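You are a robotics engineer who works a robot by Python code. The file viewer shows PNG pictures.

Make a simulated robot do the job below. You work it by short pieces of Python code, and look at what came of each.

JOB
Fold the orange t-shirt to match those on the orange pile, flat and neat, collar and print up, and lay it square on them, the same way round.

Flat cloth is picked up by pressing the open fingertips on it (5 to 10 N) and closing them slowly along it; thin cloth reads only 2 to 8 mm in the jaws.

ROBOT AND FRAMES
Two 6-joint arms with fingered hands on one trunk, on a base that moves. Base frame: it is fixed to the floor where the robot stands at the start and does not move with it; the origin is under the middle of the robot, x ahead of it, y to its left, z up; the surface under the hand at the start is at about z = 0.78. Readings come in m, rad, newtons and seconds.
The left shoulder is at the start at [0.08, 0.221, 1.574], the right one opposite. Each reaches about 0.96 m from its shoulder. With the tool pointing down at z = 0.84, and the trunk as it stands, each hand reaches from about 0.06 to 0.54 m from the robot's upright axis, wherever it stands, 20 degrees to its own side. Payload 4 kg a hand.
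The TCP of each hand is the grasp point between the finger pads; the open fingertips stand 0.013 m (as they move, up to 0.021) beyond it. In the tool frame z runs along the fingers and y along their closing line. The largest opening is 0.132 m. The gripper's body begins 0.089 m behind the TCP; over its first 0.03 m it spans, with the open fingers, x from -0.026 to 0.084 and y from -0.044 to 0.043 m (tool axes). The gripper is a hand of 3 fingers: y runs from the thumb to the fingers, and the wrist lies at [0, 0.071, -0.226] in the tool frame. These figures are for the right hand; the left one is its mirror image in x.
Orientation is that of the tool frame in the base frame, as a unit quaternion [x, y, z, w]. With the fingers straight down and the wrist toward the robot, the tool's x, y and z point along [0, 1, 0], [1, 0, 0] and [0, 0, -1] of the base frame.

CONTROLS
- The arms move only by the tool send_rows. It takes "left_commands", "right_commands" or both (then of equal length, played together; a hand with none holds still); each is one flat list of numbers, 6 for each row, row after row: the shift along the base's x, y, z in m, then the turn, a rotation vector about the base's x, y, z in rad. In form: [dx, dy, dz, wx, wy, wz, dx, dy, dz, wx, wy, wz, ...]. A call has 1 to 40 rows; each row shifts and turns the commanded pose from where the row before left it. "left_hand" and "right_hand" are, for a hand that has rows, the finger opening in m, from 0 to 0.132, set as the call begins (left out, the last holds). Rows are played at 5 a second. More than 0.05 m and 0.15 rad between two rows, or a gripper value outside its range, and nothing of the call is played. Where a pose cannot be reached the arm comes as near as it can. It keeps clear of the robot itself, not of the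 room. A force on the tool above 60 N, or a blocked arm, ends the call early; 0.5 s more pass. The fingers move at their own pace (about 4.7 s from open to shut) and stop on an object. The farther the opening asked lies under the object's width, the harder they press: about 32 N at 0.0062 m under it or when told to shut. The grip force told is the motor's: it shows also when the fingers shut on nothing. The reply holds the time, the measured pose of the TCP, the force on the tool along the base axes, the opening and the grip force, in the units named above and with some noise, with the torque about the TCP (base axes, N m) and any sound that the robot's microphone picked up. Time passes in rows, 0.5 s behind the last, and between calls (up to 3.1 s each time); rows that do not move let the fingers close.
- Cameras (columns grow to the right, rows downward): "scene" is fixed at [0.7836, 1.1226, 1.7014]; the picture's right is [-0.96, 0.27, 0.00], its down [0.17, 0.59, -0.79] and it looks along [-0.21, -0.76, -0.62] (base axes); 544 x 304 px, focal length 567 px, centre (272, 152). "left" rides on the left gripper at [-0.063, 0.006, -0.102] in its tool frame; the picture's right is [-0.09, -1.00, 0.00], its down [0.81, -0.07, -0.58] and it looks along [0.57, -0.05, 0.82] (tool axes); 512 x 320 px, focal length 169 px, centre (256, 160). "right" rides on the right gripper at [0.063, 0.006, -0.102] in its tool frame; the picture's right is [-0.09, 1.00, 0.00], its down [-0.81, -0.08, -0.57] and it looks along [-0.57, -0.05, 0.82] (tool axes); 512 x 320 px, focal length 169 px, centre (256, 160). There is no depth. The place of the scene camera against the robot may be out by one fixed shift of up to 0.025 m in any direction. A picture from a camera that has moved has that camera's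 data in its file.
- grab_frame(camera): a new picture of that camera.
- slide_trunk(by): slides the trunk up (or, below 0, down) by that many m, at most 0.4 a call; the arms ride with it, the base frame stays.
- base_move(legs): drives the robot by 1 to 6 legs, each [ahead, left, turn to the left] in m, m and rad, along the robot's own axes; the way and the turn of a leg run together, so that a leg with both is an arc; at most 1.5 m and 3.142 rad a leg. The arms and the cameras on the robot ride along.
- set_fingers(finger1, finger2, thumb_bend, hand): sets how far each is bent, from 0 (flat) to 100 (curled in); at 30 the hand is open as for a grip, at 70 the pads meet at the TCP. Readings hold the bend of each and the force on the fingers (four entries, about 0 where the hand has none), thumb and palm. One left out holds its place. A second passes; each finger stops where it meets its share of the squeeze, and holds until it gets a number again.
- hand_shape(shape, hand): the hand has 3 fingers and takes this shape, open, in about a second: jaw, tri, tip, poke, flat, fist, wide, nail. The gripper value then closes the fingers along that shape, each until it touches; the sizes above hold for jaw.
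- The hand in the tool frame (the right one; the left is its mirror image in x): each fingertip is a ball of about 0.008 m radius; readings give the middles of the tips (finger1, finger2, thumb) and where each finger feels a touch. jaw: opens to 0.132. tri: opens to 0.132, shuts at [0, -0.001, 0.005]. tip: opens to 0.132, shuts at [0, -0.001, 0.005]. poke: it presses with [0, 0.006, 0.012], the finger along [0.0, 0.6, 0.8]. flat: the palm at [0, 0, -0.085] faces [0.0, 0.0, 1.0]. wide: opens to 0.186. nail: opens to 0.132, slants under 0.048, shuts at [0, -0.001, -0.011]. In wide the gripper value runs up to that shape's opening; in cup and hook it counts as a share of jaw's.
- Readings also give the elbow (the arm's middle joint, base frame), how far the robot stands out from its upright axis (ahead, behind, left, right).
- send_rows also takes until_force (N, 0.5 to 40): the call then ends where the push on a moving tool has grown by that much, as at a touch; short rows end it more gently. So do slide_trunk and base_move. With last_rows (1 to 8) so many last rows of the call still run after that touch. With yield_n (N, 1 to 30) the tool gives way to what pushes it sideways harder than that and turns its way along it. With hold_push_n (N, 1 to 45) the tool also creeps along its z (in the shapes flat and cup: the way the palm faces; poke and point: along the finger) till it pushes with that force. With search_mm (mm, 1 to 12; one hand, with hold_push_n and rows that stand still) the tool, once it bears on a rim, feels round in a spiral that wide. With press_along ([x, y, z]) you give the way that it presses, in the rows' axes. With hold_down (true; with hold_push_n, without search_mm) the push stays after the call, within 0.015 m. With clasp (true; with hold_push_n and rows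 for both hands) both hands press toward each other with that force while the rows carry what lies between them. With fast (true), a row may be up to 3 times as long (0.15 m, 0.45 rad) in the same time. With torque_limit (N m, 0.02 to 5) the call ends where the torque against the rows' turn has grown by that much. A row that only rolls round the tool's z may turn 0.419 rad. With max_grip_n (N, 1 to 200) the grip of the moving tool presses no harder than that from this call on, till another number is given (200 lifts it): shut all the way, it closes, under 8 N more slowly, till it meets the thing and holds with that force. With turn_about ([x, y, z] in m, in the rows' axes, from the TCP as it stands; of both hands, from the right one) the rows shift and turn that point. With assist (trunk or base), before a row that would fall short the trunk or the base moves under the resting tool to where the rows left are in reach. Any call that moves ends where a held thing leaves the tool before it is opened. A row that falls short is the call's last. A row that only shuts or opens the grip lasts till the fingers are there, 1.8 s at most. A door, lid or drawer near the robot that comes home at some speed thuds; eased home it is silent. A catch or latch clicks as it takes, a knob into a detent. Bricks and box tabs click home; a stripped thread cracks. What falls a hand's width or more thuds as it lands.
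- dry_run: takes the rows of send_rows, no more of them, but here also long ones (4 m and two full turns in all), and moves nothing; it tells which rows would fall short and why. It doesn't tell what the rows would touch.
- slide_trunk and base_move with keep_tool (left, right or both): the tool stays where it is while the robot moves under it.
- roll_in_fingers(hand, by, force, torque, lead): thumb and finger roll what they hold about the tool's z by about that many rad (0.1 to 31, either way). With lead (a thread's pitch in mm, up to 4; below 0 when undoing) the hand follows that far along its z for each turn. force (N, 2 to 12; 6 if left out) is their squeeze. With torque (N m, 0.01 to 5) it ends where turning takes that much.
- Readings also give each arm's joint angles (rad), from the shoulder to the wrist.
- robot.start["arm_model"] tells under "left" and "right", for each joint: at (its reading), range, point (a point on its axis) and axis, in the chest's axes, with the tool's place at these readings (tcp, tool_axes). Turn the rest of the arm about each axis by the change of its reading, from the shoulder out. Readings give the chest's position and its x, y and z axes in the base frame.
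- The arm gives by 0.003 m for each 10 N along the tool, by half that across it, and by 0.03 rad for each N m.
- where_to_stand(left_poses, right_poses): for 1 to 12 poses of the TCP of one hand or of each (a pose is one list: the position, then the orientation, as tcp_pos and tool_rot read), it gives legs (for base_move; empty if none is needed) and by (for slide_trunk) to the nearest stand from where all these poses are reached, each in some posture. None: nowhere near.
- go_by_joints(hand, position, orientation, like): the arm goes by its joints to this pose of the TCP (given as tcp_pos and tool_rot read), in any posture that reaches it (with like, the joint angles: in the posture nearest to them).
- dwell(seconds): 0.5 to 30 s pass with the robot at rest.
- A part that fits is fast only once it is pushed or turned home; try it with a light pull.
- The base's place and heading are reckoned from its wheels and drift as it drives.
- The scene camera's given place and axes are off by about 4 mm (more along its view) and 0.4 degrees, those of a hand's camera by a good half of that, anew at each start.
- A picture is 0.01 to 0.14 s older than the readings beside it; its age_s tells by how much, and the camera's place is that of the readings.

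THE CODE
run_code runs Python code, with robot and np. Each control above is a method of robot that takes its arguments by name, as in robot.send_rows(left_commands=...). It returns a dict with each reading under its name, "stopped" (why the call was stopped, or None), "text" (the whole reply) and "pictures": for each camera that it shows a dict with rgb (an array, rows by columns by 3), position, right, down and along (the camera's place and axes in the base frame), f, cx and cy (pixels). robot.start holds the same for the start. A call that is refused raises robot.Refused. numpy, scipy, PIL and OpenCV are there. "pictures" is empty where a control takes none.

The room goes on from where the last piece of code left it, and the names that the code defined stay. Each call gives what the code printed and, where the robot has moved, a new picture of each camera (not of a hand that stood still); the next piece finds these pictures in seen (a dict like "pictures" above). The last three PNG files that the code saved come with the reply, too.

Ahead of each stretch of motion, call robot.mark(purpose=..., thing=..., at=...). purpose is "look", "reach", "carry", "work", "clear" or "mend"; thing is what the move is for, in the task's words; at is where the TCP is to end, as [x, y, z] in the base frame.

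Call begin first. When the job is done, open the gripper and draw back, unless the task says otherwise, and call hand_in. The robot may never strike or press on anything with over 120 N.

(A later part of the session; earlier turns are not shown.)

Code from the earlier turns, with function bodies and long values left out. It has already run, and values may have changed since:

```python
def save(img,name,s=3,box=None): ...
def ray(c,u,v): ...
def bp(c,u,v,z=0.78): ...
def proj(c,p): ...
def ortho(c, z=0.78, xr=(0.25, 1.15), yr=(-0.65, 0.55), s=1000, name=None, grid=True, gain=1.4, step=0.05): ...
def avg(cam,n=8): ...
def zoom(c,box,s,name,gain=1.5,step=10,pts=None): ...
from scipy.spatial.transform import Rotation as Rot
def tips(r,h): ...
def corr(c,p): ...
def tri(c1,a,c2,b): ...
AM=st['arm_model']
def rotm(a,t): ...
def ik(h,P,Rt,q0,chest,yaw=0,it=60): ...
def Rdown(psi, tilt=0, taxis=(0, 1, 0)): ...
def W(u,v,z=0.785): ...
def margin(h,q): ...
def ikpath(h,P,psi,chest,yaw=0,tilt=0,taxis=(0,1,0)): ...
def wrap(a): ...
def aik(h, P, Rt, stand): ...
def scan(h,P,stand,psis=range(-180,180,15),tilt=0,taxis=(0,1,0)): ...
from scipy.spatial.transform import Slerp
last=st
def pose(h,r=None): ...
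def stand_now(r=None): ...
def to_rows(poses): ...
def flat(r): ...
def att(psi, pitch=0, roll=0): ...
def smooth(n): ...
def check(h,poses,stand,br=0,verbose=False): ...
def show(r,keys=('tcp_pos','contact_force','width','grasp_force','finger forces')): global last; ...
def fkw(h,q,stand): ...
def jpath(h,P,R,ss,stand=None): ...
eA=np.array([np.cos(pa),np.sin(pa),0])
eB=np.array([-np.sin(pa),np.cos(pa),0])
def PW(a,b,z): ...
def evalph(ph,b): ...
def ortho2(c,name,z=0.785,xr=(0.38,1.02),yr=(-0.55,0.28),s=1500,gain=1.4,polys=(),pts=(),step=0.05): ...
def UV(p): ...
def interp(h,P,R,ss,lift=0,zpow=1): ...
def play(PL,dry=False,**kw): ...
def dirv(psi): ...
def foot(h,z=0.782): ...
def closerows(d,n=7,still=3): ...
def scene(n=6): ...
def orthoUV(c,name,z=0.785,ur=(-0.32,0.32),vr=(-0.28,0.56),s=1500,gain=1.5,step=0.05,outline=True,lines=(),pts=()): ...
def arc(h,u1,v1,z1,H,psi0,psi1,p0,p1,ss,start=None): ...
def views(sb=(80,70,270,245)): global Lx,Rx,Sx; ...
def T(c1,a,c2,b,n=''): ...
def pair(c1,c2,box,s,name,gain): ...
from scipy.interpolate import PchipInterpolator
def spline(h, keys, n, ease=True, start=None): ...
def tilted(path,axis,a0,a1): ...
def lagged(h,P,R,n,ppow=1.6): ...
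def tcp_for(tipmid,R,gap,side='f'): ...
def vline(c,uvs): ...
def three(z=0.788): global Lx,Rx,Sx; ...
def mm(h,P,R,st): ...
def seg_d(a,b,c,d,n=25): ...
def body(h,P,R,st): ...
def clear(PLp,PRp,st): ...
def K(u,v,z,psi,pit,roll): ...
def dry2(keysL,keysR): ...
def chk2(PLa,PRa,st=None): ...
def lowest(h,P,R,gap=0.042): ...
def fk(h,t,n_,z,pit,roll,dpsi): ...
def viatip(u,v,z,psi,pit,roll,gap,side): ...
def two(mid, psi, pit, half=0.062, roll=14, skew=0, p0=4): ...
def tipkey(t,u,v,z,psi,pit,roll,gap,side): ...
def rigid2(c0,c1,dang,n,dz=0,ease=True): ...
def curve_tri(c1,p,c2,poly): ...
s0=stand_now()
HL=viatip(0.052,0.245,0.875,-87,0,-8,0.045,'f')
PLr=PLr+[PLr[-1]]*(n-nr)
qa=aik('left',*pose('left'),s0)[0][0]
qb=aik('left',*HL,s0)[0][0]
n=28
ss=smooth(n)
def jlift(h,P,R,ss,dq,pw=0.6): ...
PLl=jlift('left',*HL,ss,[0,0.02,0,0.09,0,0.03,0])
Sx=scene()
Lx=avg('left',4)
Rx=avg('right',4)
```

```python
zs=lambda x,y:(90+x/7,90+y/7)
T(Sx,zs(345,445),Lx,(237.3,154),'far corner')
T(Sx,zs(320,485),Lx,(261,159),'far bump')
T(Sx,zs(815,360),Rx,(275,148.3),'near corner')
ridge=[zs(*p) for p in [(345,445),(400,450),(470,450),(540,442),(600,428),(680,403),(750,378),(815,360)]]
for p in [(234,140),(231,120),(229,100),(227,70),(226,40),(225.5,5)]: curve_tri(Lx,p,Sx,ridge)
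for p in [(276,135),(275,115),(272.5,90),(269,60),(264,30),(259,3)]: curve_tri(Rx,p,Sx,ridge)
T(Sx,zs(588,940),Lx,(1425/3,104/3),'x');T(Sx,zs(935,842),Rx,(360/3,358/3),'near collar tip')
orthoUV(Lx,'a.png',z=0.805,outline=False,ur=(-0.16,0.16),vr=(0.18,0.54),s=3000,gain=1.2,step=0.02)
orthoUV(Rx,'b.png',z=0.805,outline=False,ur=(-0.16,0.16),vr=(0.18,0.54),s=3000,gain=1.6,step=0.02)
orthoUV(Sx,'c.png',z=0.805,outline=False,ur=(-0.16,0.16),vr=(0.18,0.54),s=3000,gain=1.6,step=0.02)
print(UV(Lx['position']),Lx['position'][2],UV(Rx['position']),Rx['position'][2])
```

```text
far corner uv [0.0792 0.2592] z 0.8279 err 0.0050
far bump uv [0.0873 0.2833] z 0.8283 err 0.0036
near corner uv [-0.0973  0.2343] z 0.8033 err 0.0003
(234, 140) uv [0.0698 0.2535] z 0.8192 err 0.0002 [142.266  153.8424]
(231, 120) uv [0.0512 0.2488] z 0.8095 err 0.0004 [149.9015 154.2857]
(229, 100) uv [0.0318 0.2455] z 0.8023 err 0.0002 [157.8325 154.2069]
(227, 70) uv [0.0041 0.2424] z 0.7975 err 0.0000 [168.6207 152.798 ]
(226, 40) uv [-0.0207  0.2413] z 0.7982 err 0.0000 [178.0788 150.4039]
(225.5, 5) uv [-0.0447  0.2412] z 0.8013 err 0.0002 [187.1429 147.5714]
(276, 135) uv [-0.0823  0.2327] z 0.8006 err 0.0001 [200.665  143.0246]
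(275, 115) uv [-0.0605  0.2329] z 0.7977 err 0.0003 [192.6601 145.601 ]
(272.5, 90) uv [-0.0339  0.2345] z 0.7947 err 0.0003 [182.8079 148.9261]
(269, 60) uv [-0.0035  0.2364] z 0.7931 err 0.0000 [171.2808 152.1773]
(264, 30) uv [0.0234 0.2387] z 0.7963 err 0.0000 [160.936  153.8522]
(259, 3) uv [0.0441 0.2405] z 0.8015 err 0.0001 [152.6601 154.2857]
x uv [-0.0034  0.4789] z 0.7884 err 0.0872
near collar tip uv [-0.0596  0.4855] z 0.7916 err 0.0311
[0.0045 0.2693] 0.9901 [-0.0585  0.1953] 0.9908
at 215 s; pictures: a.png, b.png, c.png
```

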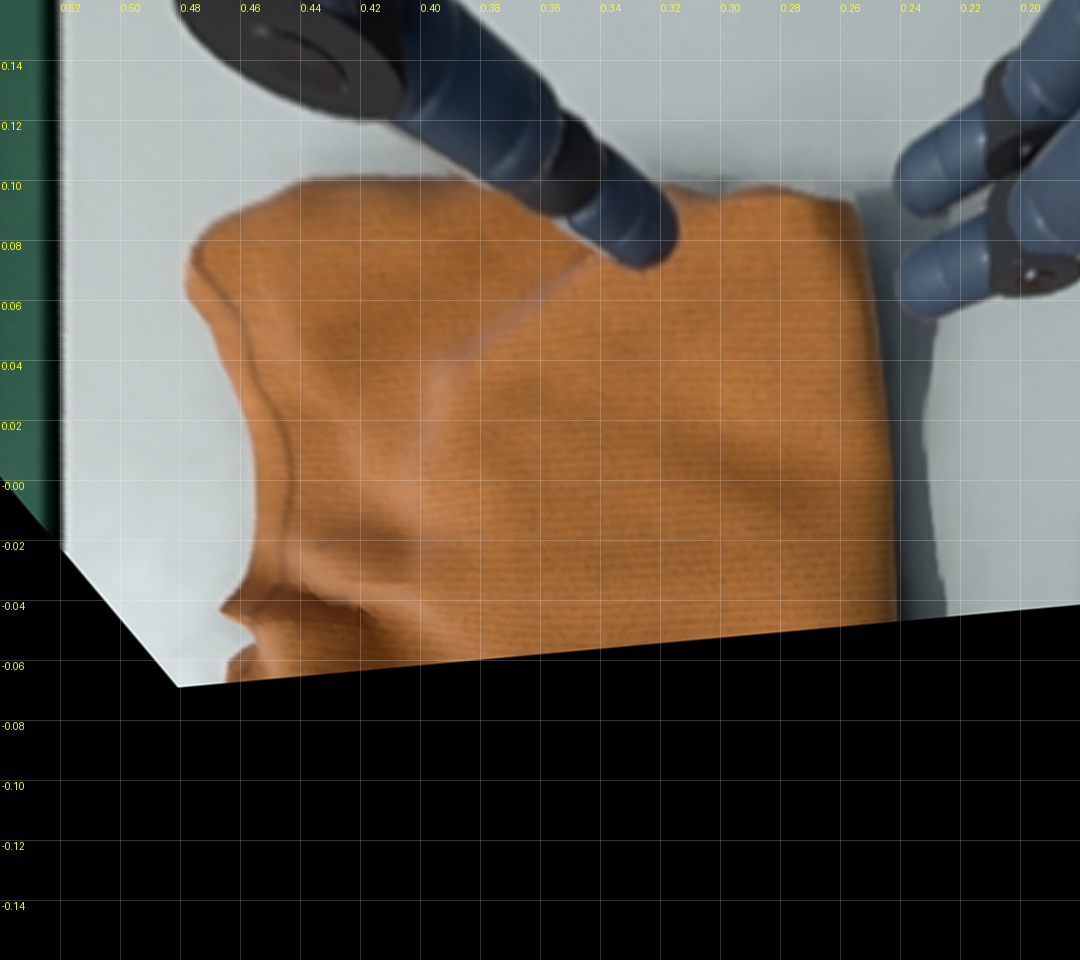

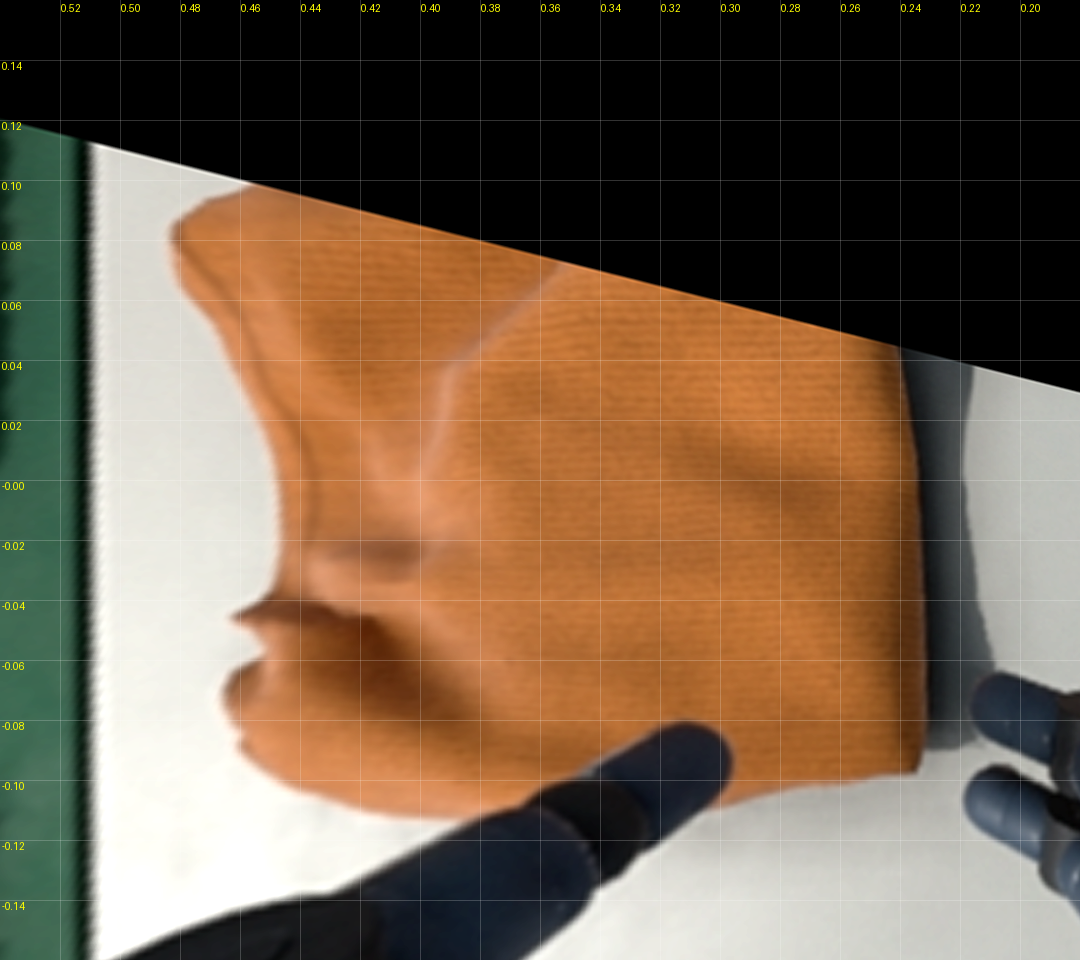

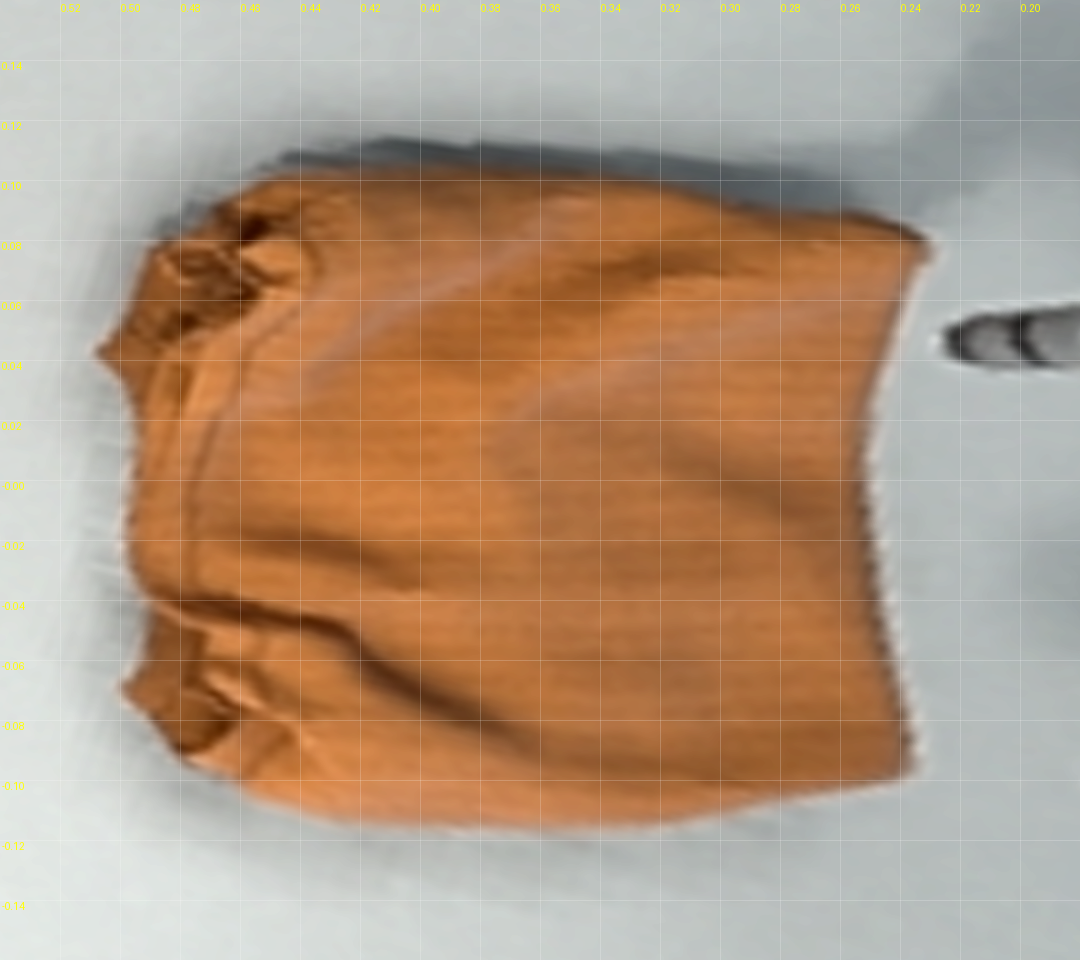

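```python
print(np.array(last['left_fingertips']),np.array(last['right_fingertips']),last['trunk travel left (down, up)'])
PS=-84
def tp(h,P,R,gap):
    g=gap/2+0.008
    return [np.r_[UV(p),p[2]].round(4) for p in (P+R@np.array([0.012,g,0.005]),P+R@np.array([-0.012,g,0.005]),P+R@np.array([0,-g,0.0035]))]
for cz in (1.47,1.46,1.45):
  stn=s0[:3]+(cz,)
  for rl,rr in ((-4,22),(-7,19)):
    A_L=viatip(0.053,0.289,0.8035,PS,-12,rl,0.045,'t');A_R=viatip(-0.072,0.271,0.812,PS,-20,rr,0.045,'t')
    B_L=viatip(0.053,0.289,0.801,PS,-20,rl,0.006,'t');B_R=viatip(-0.072,0.271,0.802,PS,-26,rr,0.006,'t')
    print(cz,rl,rr,clear(A_L,A_R,stn),clear(B_L,B_R,stn),[aik('left',*x,stn)[0][4].round(3) if aik('left',*x,stn) else 9 for x in(A_L,B_L)])
print(tp('left',*A_L,0.045),tp('right',*A_R,0.045));print(tp('left',*B_L,0.006),tp('right',*B_R,0.006))
print(PW(0,0,0.84),PW(0.25,0,0.84),eA,eB)
```

```text
[[-0.0121  0.0304  0.005 ]
 [ 0.0119  0.0303  0.0048]
 [ 0.0001 -0.0306  0.0042]] [[ 0.012   0.0297  0.0051]
 [-0.0118  0.0299  0.0055]
 [ 0.0004 -0.0322  0.0039]] [-0.748, 0.092]
1.47 -4 22 (np.float64(0.013925188138385312), 'cam-cam', np.float64(0.21006654763784915), np.float64(0.9561954310494811)) (-9, 'reach False True', -9, -9) [np.float64(0.713), 9]
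1.47 -7 19 (-9, 'reach False True', -9, -9) (-9, 'reach False True', -9, -9) [9, 9]
1.46 -4 22 (np.float64(0.013925188138385312), 'cam-cam', np.float64(0.15760281283722888), np.float64(0.9439648365291957)) (-9, 'reach False True', -9, -9) [np.float64(0.707), 9]
1.46 -7 19 (np.float64(0.01221836000567109), 'cam-cam', np.float64(0.18398467133130803), np.float64(0.8936098805199943)) (-9, 'reach False True', -9, -9) [np.float64(0.715), 9]
1.45 -4 22 (np.float64(0.013925188138385312), 'cam-cam', np.float64(0.11492437589303428), np.float64(0.9314564693979213)) (np.float64(0.011855972310160435), 'cam-cam', np.float64(0.12431824070387254), np.float64(0.942009402880883)) [np.float64(0.7), np.float64(0.716)]
1.45 -7 19 (np.float64(0.01221836000567109), 'cam-cam', np.float64(0.12856609460639823), np.float64(0.8804845360803983)) (-9, 'reach False True', -9, -9) [np.float64(0.708), 9]
[array([0.0673, 0.2305, 0.7879]), array([0.0435, 0.2289, 0.7908]), array([0.053 , 0.289 , 0.8035])] [array([-0.0576,  0.2134,  0.7935]), array([-0.0804,  0.2151,  0.7861]), array([-0.072,  0.271,  0.812])]
[array([0.0656, 0.2699, 0.7907]), array([0.0418, 0.2678, 0.7935]), array([0.053, 0.289, 0.801])] [array([-0.0593,  0.2507,  0.7946]), array([-0.0821,  0.2531,  0.7876]), array([-0.072,  0.271,  0.802])]
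[ 0.677 -0.425  0.84 ] [ 0.9258 -0.401   0.84  ] [0.9954 0.0958 0.    ] [-0.0958  0.9954  0.    ]
at 215 s; pictures: none, as the robot has not moved
```

```python
RL_,RR_=-5,15
A_L=viatip(0.053,0.289,0.801,PS,-9,RL_,0.045,'t');A_R=viatip(-0.071,0.221,0.7935,PS,-28,RR_,0.045,'f')
B_L=viatip(0.053,0.289,0.800,PS,-13,RL_,0.004,'t');B_R=viatip(-0.073,0.273,0.8025,PS,-30,RR_,0.004,'t')
print(tp('left',*A_L,0.045),tp('right',*A_R,0.045));print(tp('left',*B_L,0.004),tp('right',*B_R,0.004))
for cz in (1.47,1.465,1.46):
    stn=s0[:3]+(cz,)
    print(cz,clear(A_L,A_R,stn),clear(B_L,B_R,stn),[aik('left',*x,stn)[0][4].round(3) if aik('left',*x,stn) else 9 for x in(A_L,B_L)])
def pair(mid,psi,pl,pr,half=0.064,rl=RL_,rr=RR_):
    ey=rotm([0,0,1],np.radians(psi))@np.array([0,1.,0]);mid=np.array(mid,float)
    return (mid+half*ey,att(psi,pl,rl)),(mid-half*ey,att(psi,pr,rr))
stn=s0[:3]+(1.465,)
def scan(mid,psi,rl=RL_,rr=RR_):
    print('mid',np.round(mid,3),'psi',psi)
    for pl in range(-10,81,15):
        row=[]
        for d in (0,10,20,30):
            c=clear(*pair(mid,psi,pl,pl-d,rl=rl,rr=rr),stn)
            row.append('%6.3f %-9s %5.2f %5.2f'%(c[0],c[1][:9],c[2],c[3]) if c[0]>-9 else '%-28s'%c[1])
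        print('  ',pl,' | '.join(row))
m0=(B_L[0]+B_R[0])/2;print(m0)
scan(m0+[0,0,0.07],-84);scan(m0+[0,-0.02,0.15],-80);scan(m0+[0.01,-0.06,0.24],-65);scan([0.79,-0.2,1.09],-35);scan(PW(0.25,0,1.08),5.5);scan(PW(0.14,0,0.96),5.5);scan(PW(0.025,0,0.86),5.5)
```

```text
[array([0.0674, 0.2297, 0.7889]), array([0.0436, 0.2283, 0.791 ]), array([0.053, 0.289, 0.801])] [array([-0.0594,  0.2201,  0.7962]), array([-0.0826,  0.2219,  0.7908]), array([-0.0737,  0.2741,  0.8234])]
[array([0.0656, 0.2706, 0.793 ]), array([0.0418, 0.2691, 0.7951]), array([0.053, 0.289, 0.8  ])] [array([-0.0602,  0.2554,  0.7939]), array([-0.0835,  0.2575,  0.7886]), array([-0.073 ,  0.273 ,  0.8025])]
1.47 (np.float64(0.014796910193814714), 'cam-cam', np.float64(0.20564443249334463), np.float64(0.7838586535034429)) (np.float64(0.013826224363398119), 'cam-cam', np.float64(0.1805460931975369), np.float64(0.8206299862338131)) [np.float64(0.708), np.float64(0.709)]
1.465 (np.float64(0.014796910193814714), 'cam-cam', np.float64(0.18221945698085795), np.float64(0.7792161249162881)) (np.float64(0.013826224363398119), 'cam-cam', np.float64(0.15689534811249173), np.float64(0.8167980137026851)) [np.float64(0.704), np.float64(0.706)]
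1.46 (np.float64(0.014796910193814714), 'cam-cam', np.float64(0.16066206710825393), np.float64(0.7745329339863385)) (np.float64(0.013826224363398119), 'cam-cam', np.float64(0.13536973774868954), np.float64(0.8129084328377685)) [np.float64(0.701), np.float64(0.703)]
[ 0.7099 -0.0257  0.8008]
mid [ 0.71  -0.026  0.871] psi -84
   -10 -0.008 cam-cam   -0.05  0.81 | -0.002 cam-cam   -0.05  0.81 |  0.010 cam-cam   -0.05  0.77 |  0.027 cam-cam   -0.05  0.71
   5 -0.008 cam-cam    0.02  0.76 | -0.002 cam-cam    0.02  0.80 |  0.010 cam-cam    0.02  0.81 |  0.027 cam-cam    0.02  0.79
   20 -0.008 fore-wr    0.13  0.68 | -0.002 cam-cam    0.13  0.74 |  0.010 cam-cam    0.13  0.79 |  0.027 cam-cam    0.13  0.81
   35 -0.027 fore-wr    0.25  0.58 | -0.002 cam-cam    0.25  0.64 |  0.010 cam-cam    0.25  0.71 |  0.027 cam-cam    0.25  0.76
   50 -0.046 fore-fore  0.38  0.51 | -0.016 fore-fore  0.38  0.56 |  0.010 cam-cam    0.38  0.61 |  0.027 cam-cam    0.38  0.68
   65 -0.046 fore-fore  0.49  0.48 | -0.040 fore-fore  0.49  0.49 | -0.008 fore-fore  0.49  0.53 |  0.027 cam-cam    0.49  0.58
   80 reach True False             | -0.043 fore-fore  0.57  0.49 | -0.037 fore-fore  0.57  0.48 | -0.007 fore-fore  0.57  0.51
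mid [ 0.71  -0.046  0.951] psi -80
   -10 -0.008 cam-cam   -0.27  0.55 | -0.002 cam-cam   -0.27  0.56 |  0.010 cam-cam   -0.27  0.55 |  0.027 cam-cam   -0.27  0.53
   5 -0.008 cam-cam   -0.21  0.49 | -0.002 cam-cam   -0.21  0.53 |  0.010 cam-cam   -0.21  0.55 |  0.027 cam-cam   -0.21  0.56
   20 -0.008 cam-cam   -0.11  0.42 | -0.002 cam-cam   -0.11  0.47 |  0.010 cam-cam   -0.11  0.51 |  0.027 cam-cam   -0.11  0.55
   35 -0.011 fore-wr    0.02  0.34 | -0.002 cam-cam    0.02  0.39 |  0.010 cam-cam    0.02  0.44 |  0.027 cam-cam    0.02  0.49
   50 -0.026 fore-wr    0.17  0.28 | -0.002 cam-cam    0.17  0.32 |  0.010 cam-cam    0.17  0.37 |  0.027 cam-cam    0.17  0.42
   65 -0.050 fore-fore  0.31  0.24 | -0.014 fore-wr    0.31  0.26 |  0.010 cam-cam    0.31  0.30 |  0.027 cam-cam    0.31  0.34
   80 -0.060 fore-fore  0.43  0.21 | -0.044 fore-fore  0.43  0.23 | -0.008 fore-wr    0.43  0.25 |  0.026 fore-wr    0.43  0.28
mid [ 0.72  -0.086  1.041] psi -65
   -10 -0.008 cam-cam   -0.57  0.07 | -0.002 cam-cam   -0.57  0.09 |  0.010 cam-cam   -0.57  0.10 |  0.027 cam-cam   -0.57  0.11
   5 -0.008 cam-cam   -0.51  0.05 | -0.002 cam-cam   -0.51  0.06 |  0.010 cam-cam   -0.51  0.08 |  0.027 cam-cam   -0.51  0.09
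   20 -0.008 cam-cam   -0.41  0.04 | -0.002 cam-cam   -0.41  0.04 |  0.010 cam-cam   -0.41  0.05 |  0.027 cam-cam   -0.41  0.07
   35 -0.008 cam-cam   -0.25  0.04 | -0.002 cam-cam   -0.25  0.04 |  0.010 cam-cam   -0.25  0.04 |  0.027 cam-cam   -0.25  0.05
   50 -0.008 cam-cam   -0.04  0.07 | -0.002 cam-cam   -0.04  0.05 |  0.010 cam-cam   -0.04  0.04 |  0.027 cam-cam   -0.04  0.04
   65 -0.008 cam-cam    0.20  0.10 | -0.002 cam-cam    0.20  0.08 |  0.010 cam-cam    0.20  0.06 |  0.027 cam-cam    0.20  0.04
   80 -0.008 cam-cam    0.43  0.14 | -0.002 cam-cam    0.43  0.11 |  0.010 cam-cam    0.43  0.09 |  0.027 cam-cam    0.43  0.07
mid [ 0.79 -0.2   1.09] psi -35
   -10 -0.008 cam-cam   -0.61 -0.51 | -0.002 cam-cam   -0.61 -0.52 |  0.010 cam-cam   -0.61 -0.52 |  0.027 cam-cam   -0.61 -0.53
   5 -0.008 cam-cam   -0.59 -0.47 | -0.002 cam-cam   -0.59 -0.50 |  0.010 cam-cam   -0.59 -0.51 |  0.027 cam-cam   -0.59 -0.52
   20 -0.008 cam-cam   -0.48 -0.39 | -0.002 cam-cam   -0.48 -0.45 |  0.010 cam-cam   -0.48 -0.49 |  0.027 cam-cam   -0.48 -0.51
   35 -0.008 cam-cam   -0.30 -0.24 | -0.002 cam-cam   -0.30 -0.35 |  0.010 cam-cam   -0.30 -0.42 |  0.027 cam-cam   -0.30 -0.47
   50 -0.008 cam-cam   -0.04 -0.01 | -0.002 cam-cam   -0.04 -0.17 |  0.010 cam-cam   -0.04 -0.30 |  0.027 cam-cam   -0.04 -0.39
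   65 -0.008 cam-cam    0.29  0.28 | -0.002 cam-cam    0.29  0.08 |  0.010 cam-cam    0.29 -0.09 |  0.027 cam-cam    0.29 -0.24
   80 -0.008 cam-cam    0.54  0.41 | -0.002 cam-cam    0.54  0.37 |  0.010 cam-cam    0.54  0.18 |  0.027 cam-cam    0.54 -0.01
mid [ 0.926 -0.401  1.08 ] psi 5.5
   -10 reach False False            | reach False False            | reach False False            | reach False False           
   5 reach False False            | reach False False            | reach False False            | reach False False           
   20 reach False False            | reach False False            | reach False False            | reach False False           
   35 -0.008 cam-cam    0.33  0.01 | -0.002 cam-cam    0.33  0.00 | reach True False             | reach True False            
   50 -0.008 cam-cam    0.40  0.16 | -0.002 cam-cam    0.40  0.05 |  0.010 cam-cam    0.40 -0.01 | reach True False            
   65 -0.008 cam-cam    0.55  0.38 | -0.002 cam-cam    0.55  0.22 |  0.010 cam-cam    0.55  0.10 |  0.027 cam-cam    0.55  0.01
   80 -0.008 cam-cam    0.75  0.64 | -0.002 cam-cam    0.75  0.46 |  0.010 cam-cam    0.75  0.30 |  0.027 cam-cam    0.75  0.16
mid [ 0.816 -0.412  0.96 ] psi 5.5
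   -10 reach False False            | reach False False            | reach False False            | reach False False           
   5 reach False True             | reach False False            | reach False False            | reach False False           
   20 -0.008 cam-cam    0.36 -0.07 | -0.002 cam-cam    0.36 -0.08 | reach True False             | reach True False            
   35 -0.008 cam-cam    0.40  0.06 | -0.002 cam-cam    0.40 -0.03 |  0.010 cam-cam    0.40 -0.09 |  0.027 cam-cam    0.40 -0.00
   50 -0.008 cam-cam    0.53  0.26 | -0.002 cam-cam    0.53  0.12 |  0.010 cam-cam    0.53  0.01 |  0.027 cam-cam    0.53 -0.07
   65 -0.008 cam-cam    0.70  0.51 | -0.002 cam-cam    0.70  0.34 |  0.010 cam-cam    0.70  0.19 |  0.027 cam-cam    0.70  0.06
   80 -0.008 cam-cam    0.83  0.76 | -0.002 cam-cam    0.83  0.59 |  0.010 cam-cam    0.83  0.42 |  0.027 cam-cam    0.83  0.26
mid [ 0.702 -0.423  0.86 ] psi 5.5
   -10 reach False False            | reach False False            | reach False False            | reach False False           
   5 reach False True             | reach False True             | reach False False            | reach False False           
   20 -0.008 cam-cam    0.50  0.03 | -0.002 cam-cam    0.50 -0.05 |  0.010 cam-cam    0.50 -0.08 | reach True False            
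   35 -0.008 cam-cam    0.59  0.20 | -0.002 cam-cam    0.59  0.08 |  0.010 cam-cam    0.59 -0.02 |  0.023 wr-fore    0.59 -0.07
   50 -0.008 cam-cam    0.73  0.42 | -0.002 cam-cam    0.73  0.27 |  0.010 cam-cam    0.73  0.14 |  0.016 fore-fore  0.73  0.03
   65 -0.008 cam-cam    0.72  0.64 | -0.002 cam-cam    0.72  0.49 |  0.010 cam-cam    0.72  0.34 |  0.022 fore-fore  0.72  0.20
   80 reach False True             | reach False True             | reach False True             | reach False True
at 215 s; pictures: none, as the robot has not moved
```

```python
RL_,RR_=-6,17
A_L=viatip(0.054,0.289,0.802,PS,-9,RL_,0.045,'t');A_R=viatip(-0.071,0.221,0.794,PS,-28,RR_,0.045,'f')
B_L=viatip(0.055,0.289,0.800,PS,-13,RL_,0.004,'t');B_R=viatip(-0.073,0.273,0.803,PS,-30,RR_,0.004,'t')
stn=s0[:3]+(1.465,)
print(clear(A_L,A_R,stn),clear(B_L,B_R,stn),[aik('left',*x,stn)[0][4].round(3) for x in(A_L,B_L)])
def pairpath(keys,n,ease=True,half=0.065):
    Kk=np.array(keys,float);f=PchipInterpolator(Kk[:,0],Kk[:,1:]);ss=smooth(n) if ease else np.linspace(0,1,n+1)
    o=[pair(k[:3],k[3],k[4],k[5],half,k[6],k[7]) for k in f(ss)]
    return [a for a,b in o],[b for a,b in o]
for cz in (1.52,1.54,1.56):
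    stn=s0[:3]+(cz,)
    z0=0.801+cz-1.465
    keys=[(0,0.71,-0.026,z0,-84,-13,-30,-6,17),(0.2,0.712,-0.03,0.96,-82,24,4,-7,18),(0.42,0.725,-0.07,1.05,-68,50,34,-9,19),(0.65,0.80,-0.20,1.095,-35,60,54,-11,21),(0.85,0.89,-0.34,1.10,-6,58,58,-11,21),(1,0.93,-0.40,1.095,5.5,58,58,-11,21)]
    a,b=pairpath(keys,40);print(cz);chk2(a,b,stn)
    print('  ',[tuple(np.round([c[0],c[2],c[3]],2).tolist()) for c in [clear(x,y,stn) for x,y in zip(a[::4],b[::4])]])
    keys=[(0,*PW(0.25,0,1.07),5.5,58,58,-11,21),(0.5,*PW(0.14,0,0.96),5.5,56,56,-11,21),(1,*PW(0.02,0,0.858),5.5,55,55,-11,21)]
    a,b=pairpath(keys,20);chk2(a,b,stn);print('  ',[round(aik('left',*x,stn)[0][4],3) if aik('left',*x,stn) else 9 for x in a[::4]])
```

```text
(np.float64(0.01968364515036081), 'cam-cam', np.float64(0.18643876124701597), np.float64(0.8090789979990565)) (np.float64(0.0192663102929372), 'cam-cam', np.float64(0.17031608003839538), np.float64(0.8465296268058811)) [np.float64(0.707), np.float64(0.71)]
1.52
clear min 0.012 cam-cam at 0 | margins L 0.02 R 0.20
   L max step 0.022 m 0.086 rad
   R max step 0.031 m 0.104 rad
   [(0.01, 0.18, 0.86), (0.02, 0.08, 0.9), (0.02, 0.06, 0.8), (0.02, 0.03, 0.57), (0.02, 0.03, 0.31), (0.02, 0.11, 0.2), (0.02, 0.28, 0.26), (0.02, 0.37, 0.27), (0.02, 0.44, 0.27), (0.02, 0.53, 0.31), (0.02, 0.6, 0.36)]
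clear min 0.018 cam-cam at 20 | margins L 0.62 R 0.42
   L max step 0.020 m 0.004 rad
   R max step 0.020 m 0.004 rad
   [np.float64(0.676), np.float64(0.674), np.float64(0.674), np.float64(0.681), np.float64(0.693), np.float64(0.703)]
1.54
clear min 0.012 cam-cam at 0 | margins L 0.08 R 0.26
   L max step 0.022 m 0.086 rad
   R max step 0.031 m 0.104 rad
   [(0.01, 0.18, 0.86), (0.02, 0.11, 0.91), (0.02, 0.1, 0.84), (0.02, 0.09, 0.62), (0.02, 0.09, 0.37), (0.02, 0.16, 0.26), (0.02, 0.33, 0.32), (0.02, 0.42, 0.33), (0.02, 0.5, 0.32), (0.02, 0.58, 0.36), (0.02, 0.66, 0.41)]
clear min 0.018 cam-cam at 20 | margins L 0.39 R 0.47
   L max step 0.020 m 0.004 rad
   R max step 0.020 m 0.004 rad
   [np.float64(0.684), np.float64(0.683), np.float64(0.685), np.float64(0.693), np.float64(0.706), np.float64(0.717)]
1.56
clear min 0.012 cam-cam at 0 | margins L 0.13 R 0.32
   L max step 0.022 m 0.086 rad
   R max step 0.031 m 0.104 rad
   [(0.01, 0.18, 0.86), (0.02, 0.13, 0.92), (0.02, 0.15, 0.87), (0.02, 0.15, 0.68), (0.02, 0.14, 0.42), (0.02, 0.22, 0.32), (0.02, 0.39, 0.38), (0.02, 0.48, 0.38), (0.02, 0.55, 0.37), (0.02, 0.64, 0.41), (0.02, 0.72, 0.47)]
clear min -9.000 reach False True at 17 | margins L -9.00 R -9.00
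   L max step 0.020 m 0.004 rad
   R max step 0.020 m 0.004 rad
   [np.float64(0.693), np.float64(0.693), np.float64(0.696), np.float64(0.706), np.float64(0.719), 9]
at 215 s; pictures: none, as the robot has not moved
```

```python
robot.mark(purpose='reach',thing='fold end of the orange t-shirt',at=[float(x) for x in A_L[0]])
show(robot.slide_trunk(by=-0.03))
n=10;ss=smooth(n)
def down(h,P,R,n):
    p0,Ra=pose(h);sl=Slerp([0,1],Rot.from_matrix([Ra,R]));o=[]
    for s in smooth(n):
        w=min(1,1-(1-s)**2);p=p0+(P-p0)*w;p[2]=p0[2]+(P[2]-p0[2])*s;o.append((p,sl(w).as_matrix()))
    return o
a=down('left',A_L[0]+[0,0,0.002],A_L[1],n);b=interp('right',A_R[0]+[0,0,0.002],A_R[1],ss)
chk2(a,b)
a+=[a[-1]]*2;b+=[b[-1]]*2
r=play({'left':a,'right':b})
for h in('left','right'): print(h,[np.r_[UV(p),p[2]].round(4).tolist() for p in tips(r,h)])
views((110,110,250,240))
```

```text
t 216.5 stopped: None | base [0.2243, -0.0563, -0.193] chest [0.2249, -0.0569, 1.4656]
   left tcp_pos=[0.7717, -0.018, 0.8505] contact_force=[-0.6, 0.0, 0.8] width=0.0442 grasp_force=0.1 finger forces=[0.0, 0.0, 0.0, 0.1, 0.1, 0.0]
   right tcp_pos=[0.6381, -0.0675, 0.848] contact_force=[-0.2, -0.8, -1.5] width=0.0444 grasp_force=0.1 finger forces=[0.0, 0.1, 0.0, 0.0, 0.0, 0.0]
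clear min 0.020 cam-cam at 10 | margins L 0.05 R 0.81
   L max step 0.006 m 0.028 rad
   R max step 0.005 m 0.029 rad
t 219.6 stopped: None | base [0.2243, -0.0563, -0.193] chest [0.2254, -0.0572, 1.4656]
   left tcp_pos=[0.7768, -0.034, 0.8024] contact_force=[-1.0, 0.1, -0.6] width=0.0442 grasp_force=0.0 finger forces=[0.0, 0.0, 0.1, 0.0, 0.0, 0.0]
   right tcp_pos=[0.6484, -0.0548, 0.8149] contact_force=[-0.7, -1.1, -1.1] width=0.0444 grasp_force=0.1 finger forces=[0.0, 0.0, 0.0, 0.0, 0.0, 0.0]
left [[0.0453, 0.2282, 0.794], [0.0691, 0.2298, 0.7919], [0.0547, 0.2891, 0.803]]
right [[-0.0589, 0.2203, 0.7998], [-0.0816, 0.2225, 0.7932], [-0.0728, 0.2755, 0.8267]]
at 220 s; pictures: scene, right, left, a.png, b.png, c.png
```

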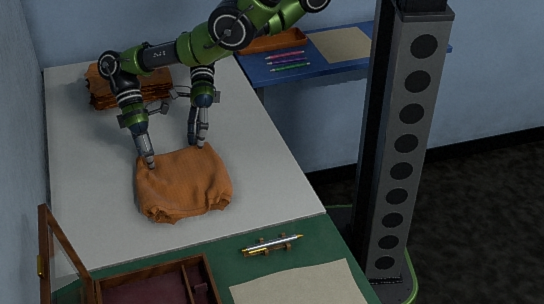

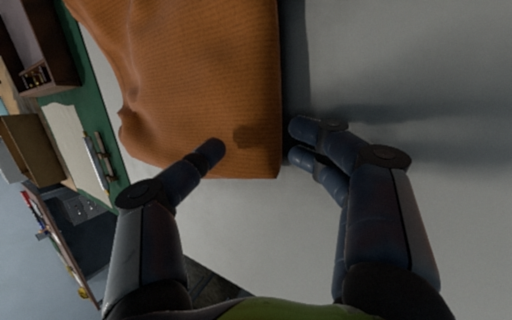

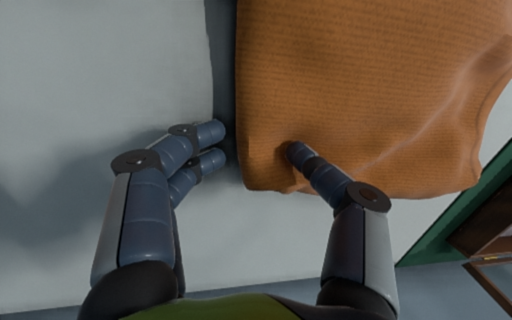

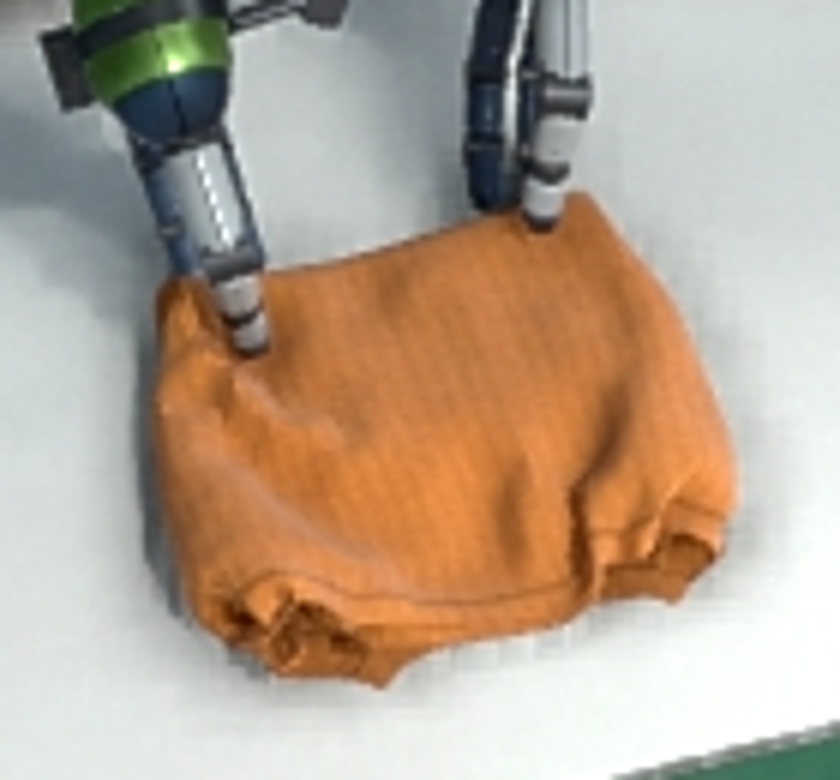

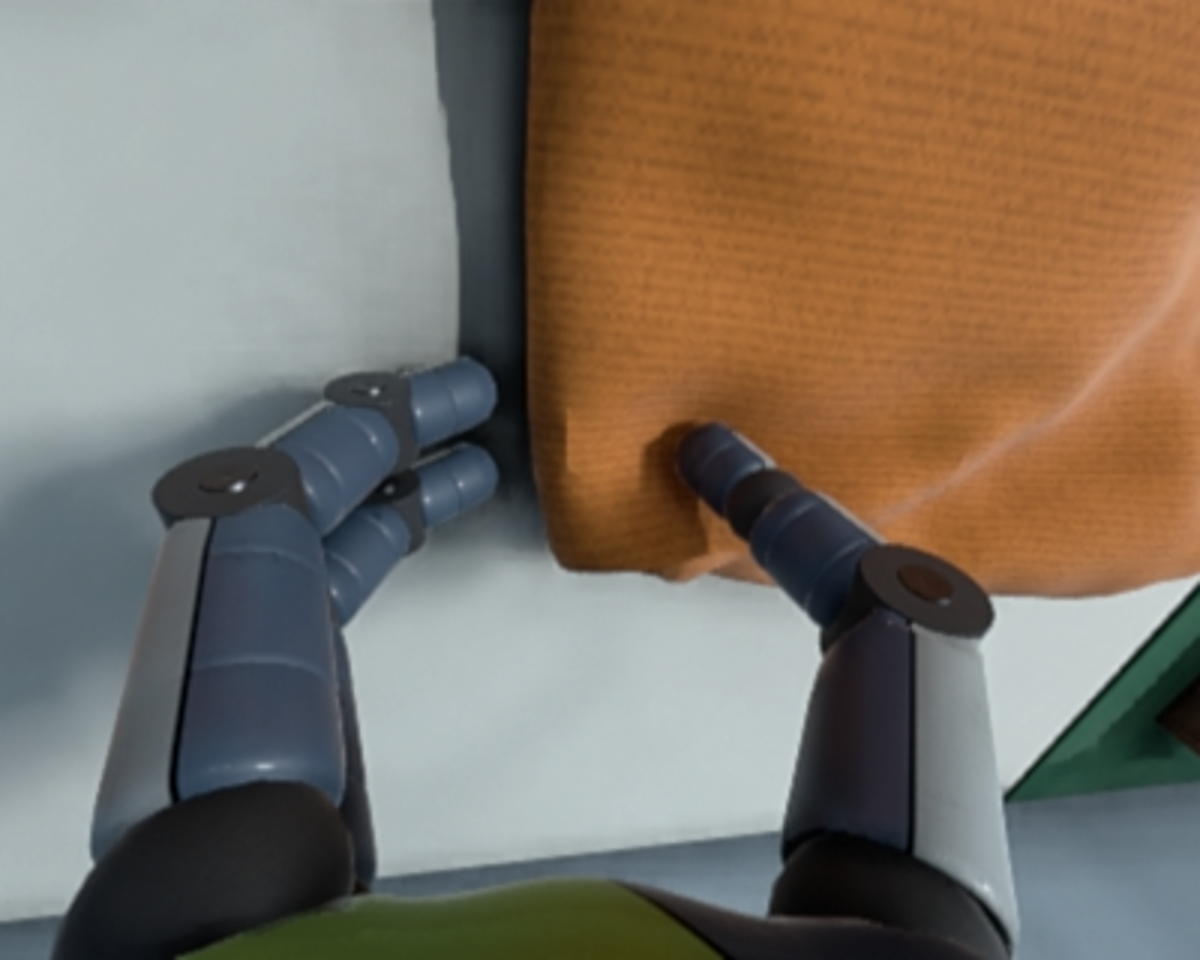

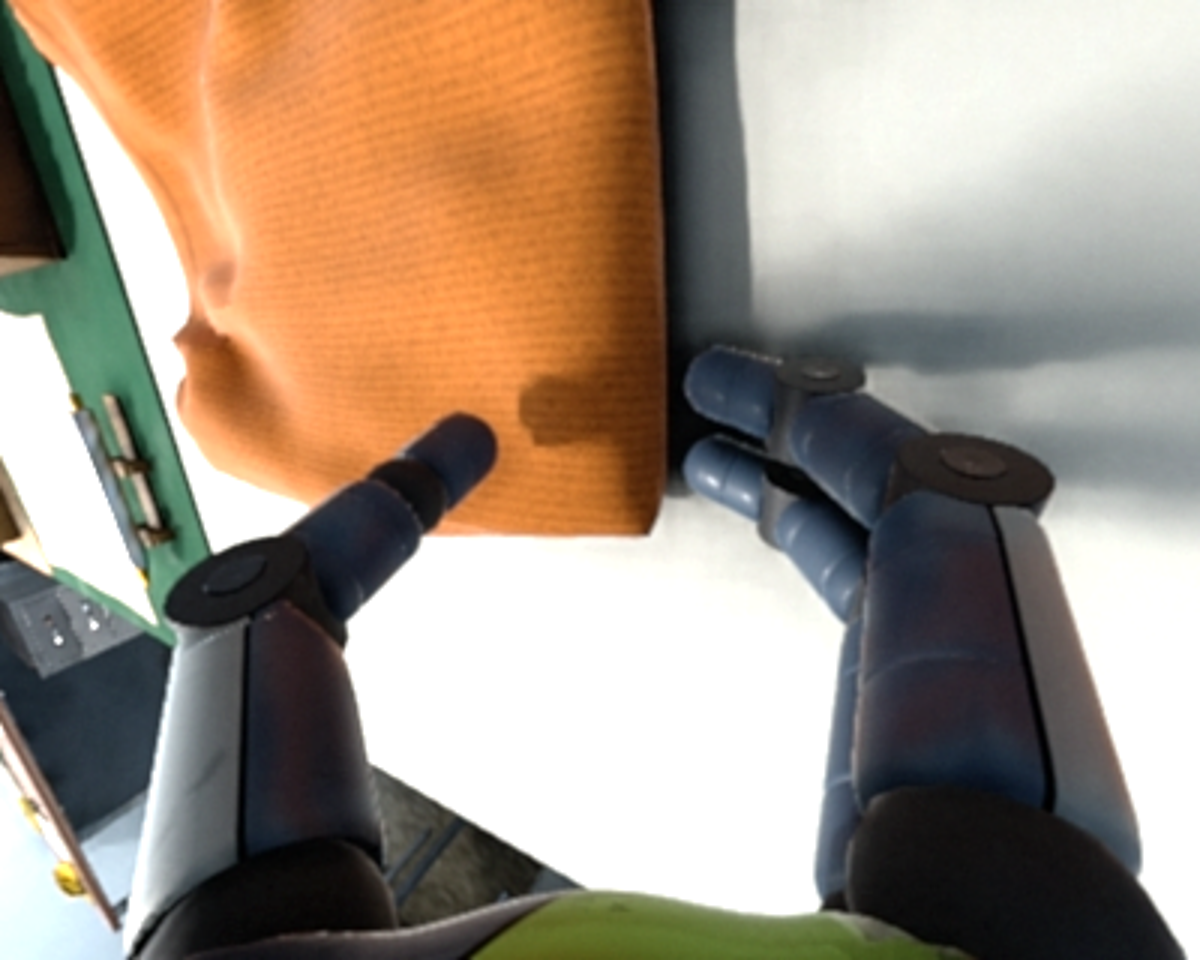

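```python
n=8
gaps=np.linspace(0.044,0.002,n+1)
a=[pose('left')];b=[pose('right')]
for i in range(1,n+1):
    s=i/n;g=gaps[i]
    zl=np.interp(s,[0,0.25,1],[0.803,0.7995,0.798])
    a.append(viatip(0.055,0.289-0.002*s,zl,PS,-9-4*s,-6,g,'t'))
    R=att(PS,-28+1*s,17-2*min(1,3*s))
    P=tcp_for(W(-0.073,0.2755-0.002*s,0.81),R,g,'t')
    zlow=min((P+R@np.array([x,g/2+0.008,0.005]))[2] for x in(-0.012,0.012))
    P[2]+=0.7895-zlow
    b.append((P,R))
chk2(a,b)
for i in range(0,n+1,2): print(np.array(tp('left',*a[i],gaps[i]))[:,1:].tolist(),np.array(tp('right',*b[i],gaps[i]))[:,1:].tolist())
a+=[a[-1]]*4;b+=[b[-1]]*4
robot.mark(purpose='reach',thing='fold end of the orange t-shirt',at=[float(x) for x in a[-1][0]])
r=play({'left':a,'right':b},left_hand=0,right_hand=0)
for h in('left','right'): print(h,np.array(r[h+'_fingertips']).tolist(),[np.r_[UV(p),p[2]].round(4).tolist() for p in tips(r,h)])
views((110,110,250,240))
```

```text
clear min 0.010 cam-cam at 8 | margins L 0.18 R 0.81
   L max step 0.004 m 0.013 rad
   R max step 0.007 m 0.013 rad
[[0.2301, 0.7917], [0.2286, 0.7941], [0.2884, 0.8036]] [[0.2199, 0.7998], [0.2222, 0.7936], [0.2734, 0.8259]]
[[0.2408, 0.7882], [0.2393, 0.7907], [0.2885, 0.7995]] [[0.2309, 0.7952], [0.2329, 0.7895], [0.275, 0.8167]]
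[[0.2508, 0.7889], [0.2493, 0.7913], [0.288, 0.799]] [[0.2397, 0.795], [0.2416, 0.7895], [0.2745, 0.8115]]
[[0.2607, 0.7899], [0.2592, 0.7923], [0.2875, 0.7985]] [[0.2485, 0.795], [0.2503, 0.7895], [0.274, 0.8066]]
[[0.2706, 0.7913], [0.269, 0.7937], [0.287, 0.798]] [[0.2573, 0.795], [0.2591, 0.7895], [0.2735, 0.8017]]
t 222.5 stopped: None | base [0.2243, -0.0563, -0.193] chest [0.225, -0.057, 1.4656]
   left tcp_pos=[0.7742, -0.0141, 0.7992] contact_force=[-0.9, -0.2, 1.0] width=0.0037 grasp_force=32.1 finger forces=[0.0, 0.0, 0.1, 0.0, 0.0, 0.0]
   right tcp_pos=[0.6467, -0.0354, 0.8014] contact_force=[0.2, -0.2, 1.7] width=0.0 grasp_force=32.1 finger forces=[0.0, 0.1, 0.0, 0.0, 0.0, 0.0]
left [[-0.0122, 0.0092, 0.0056], [0.0117, 0.0059, 0.0061], [-0.0002, -0.0131, 0.0044]] [[0.0427, 0.2697, 0.793], [0.0662, 0.2746, 0.7907], [0.0538, 0.292, 0.798]]
right [[0.0124, 0.0094, 0.0053], [-0.0122, 0.0109, 0.0063], [0.0003, -0.0101, 0.0058]] [[-0.0598, 0.2579, 0.7953], [-0.0834, 0.2588, 0.7882], [-0.0723, 0.2763, 0.8011]]
at 223 s; pictures: scene, right, left, a.png, b.png, c.png
```

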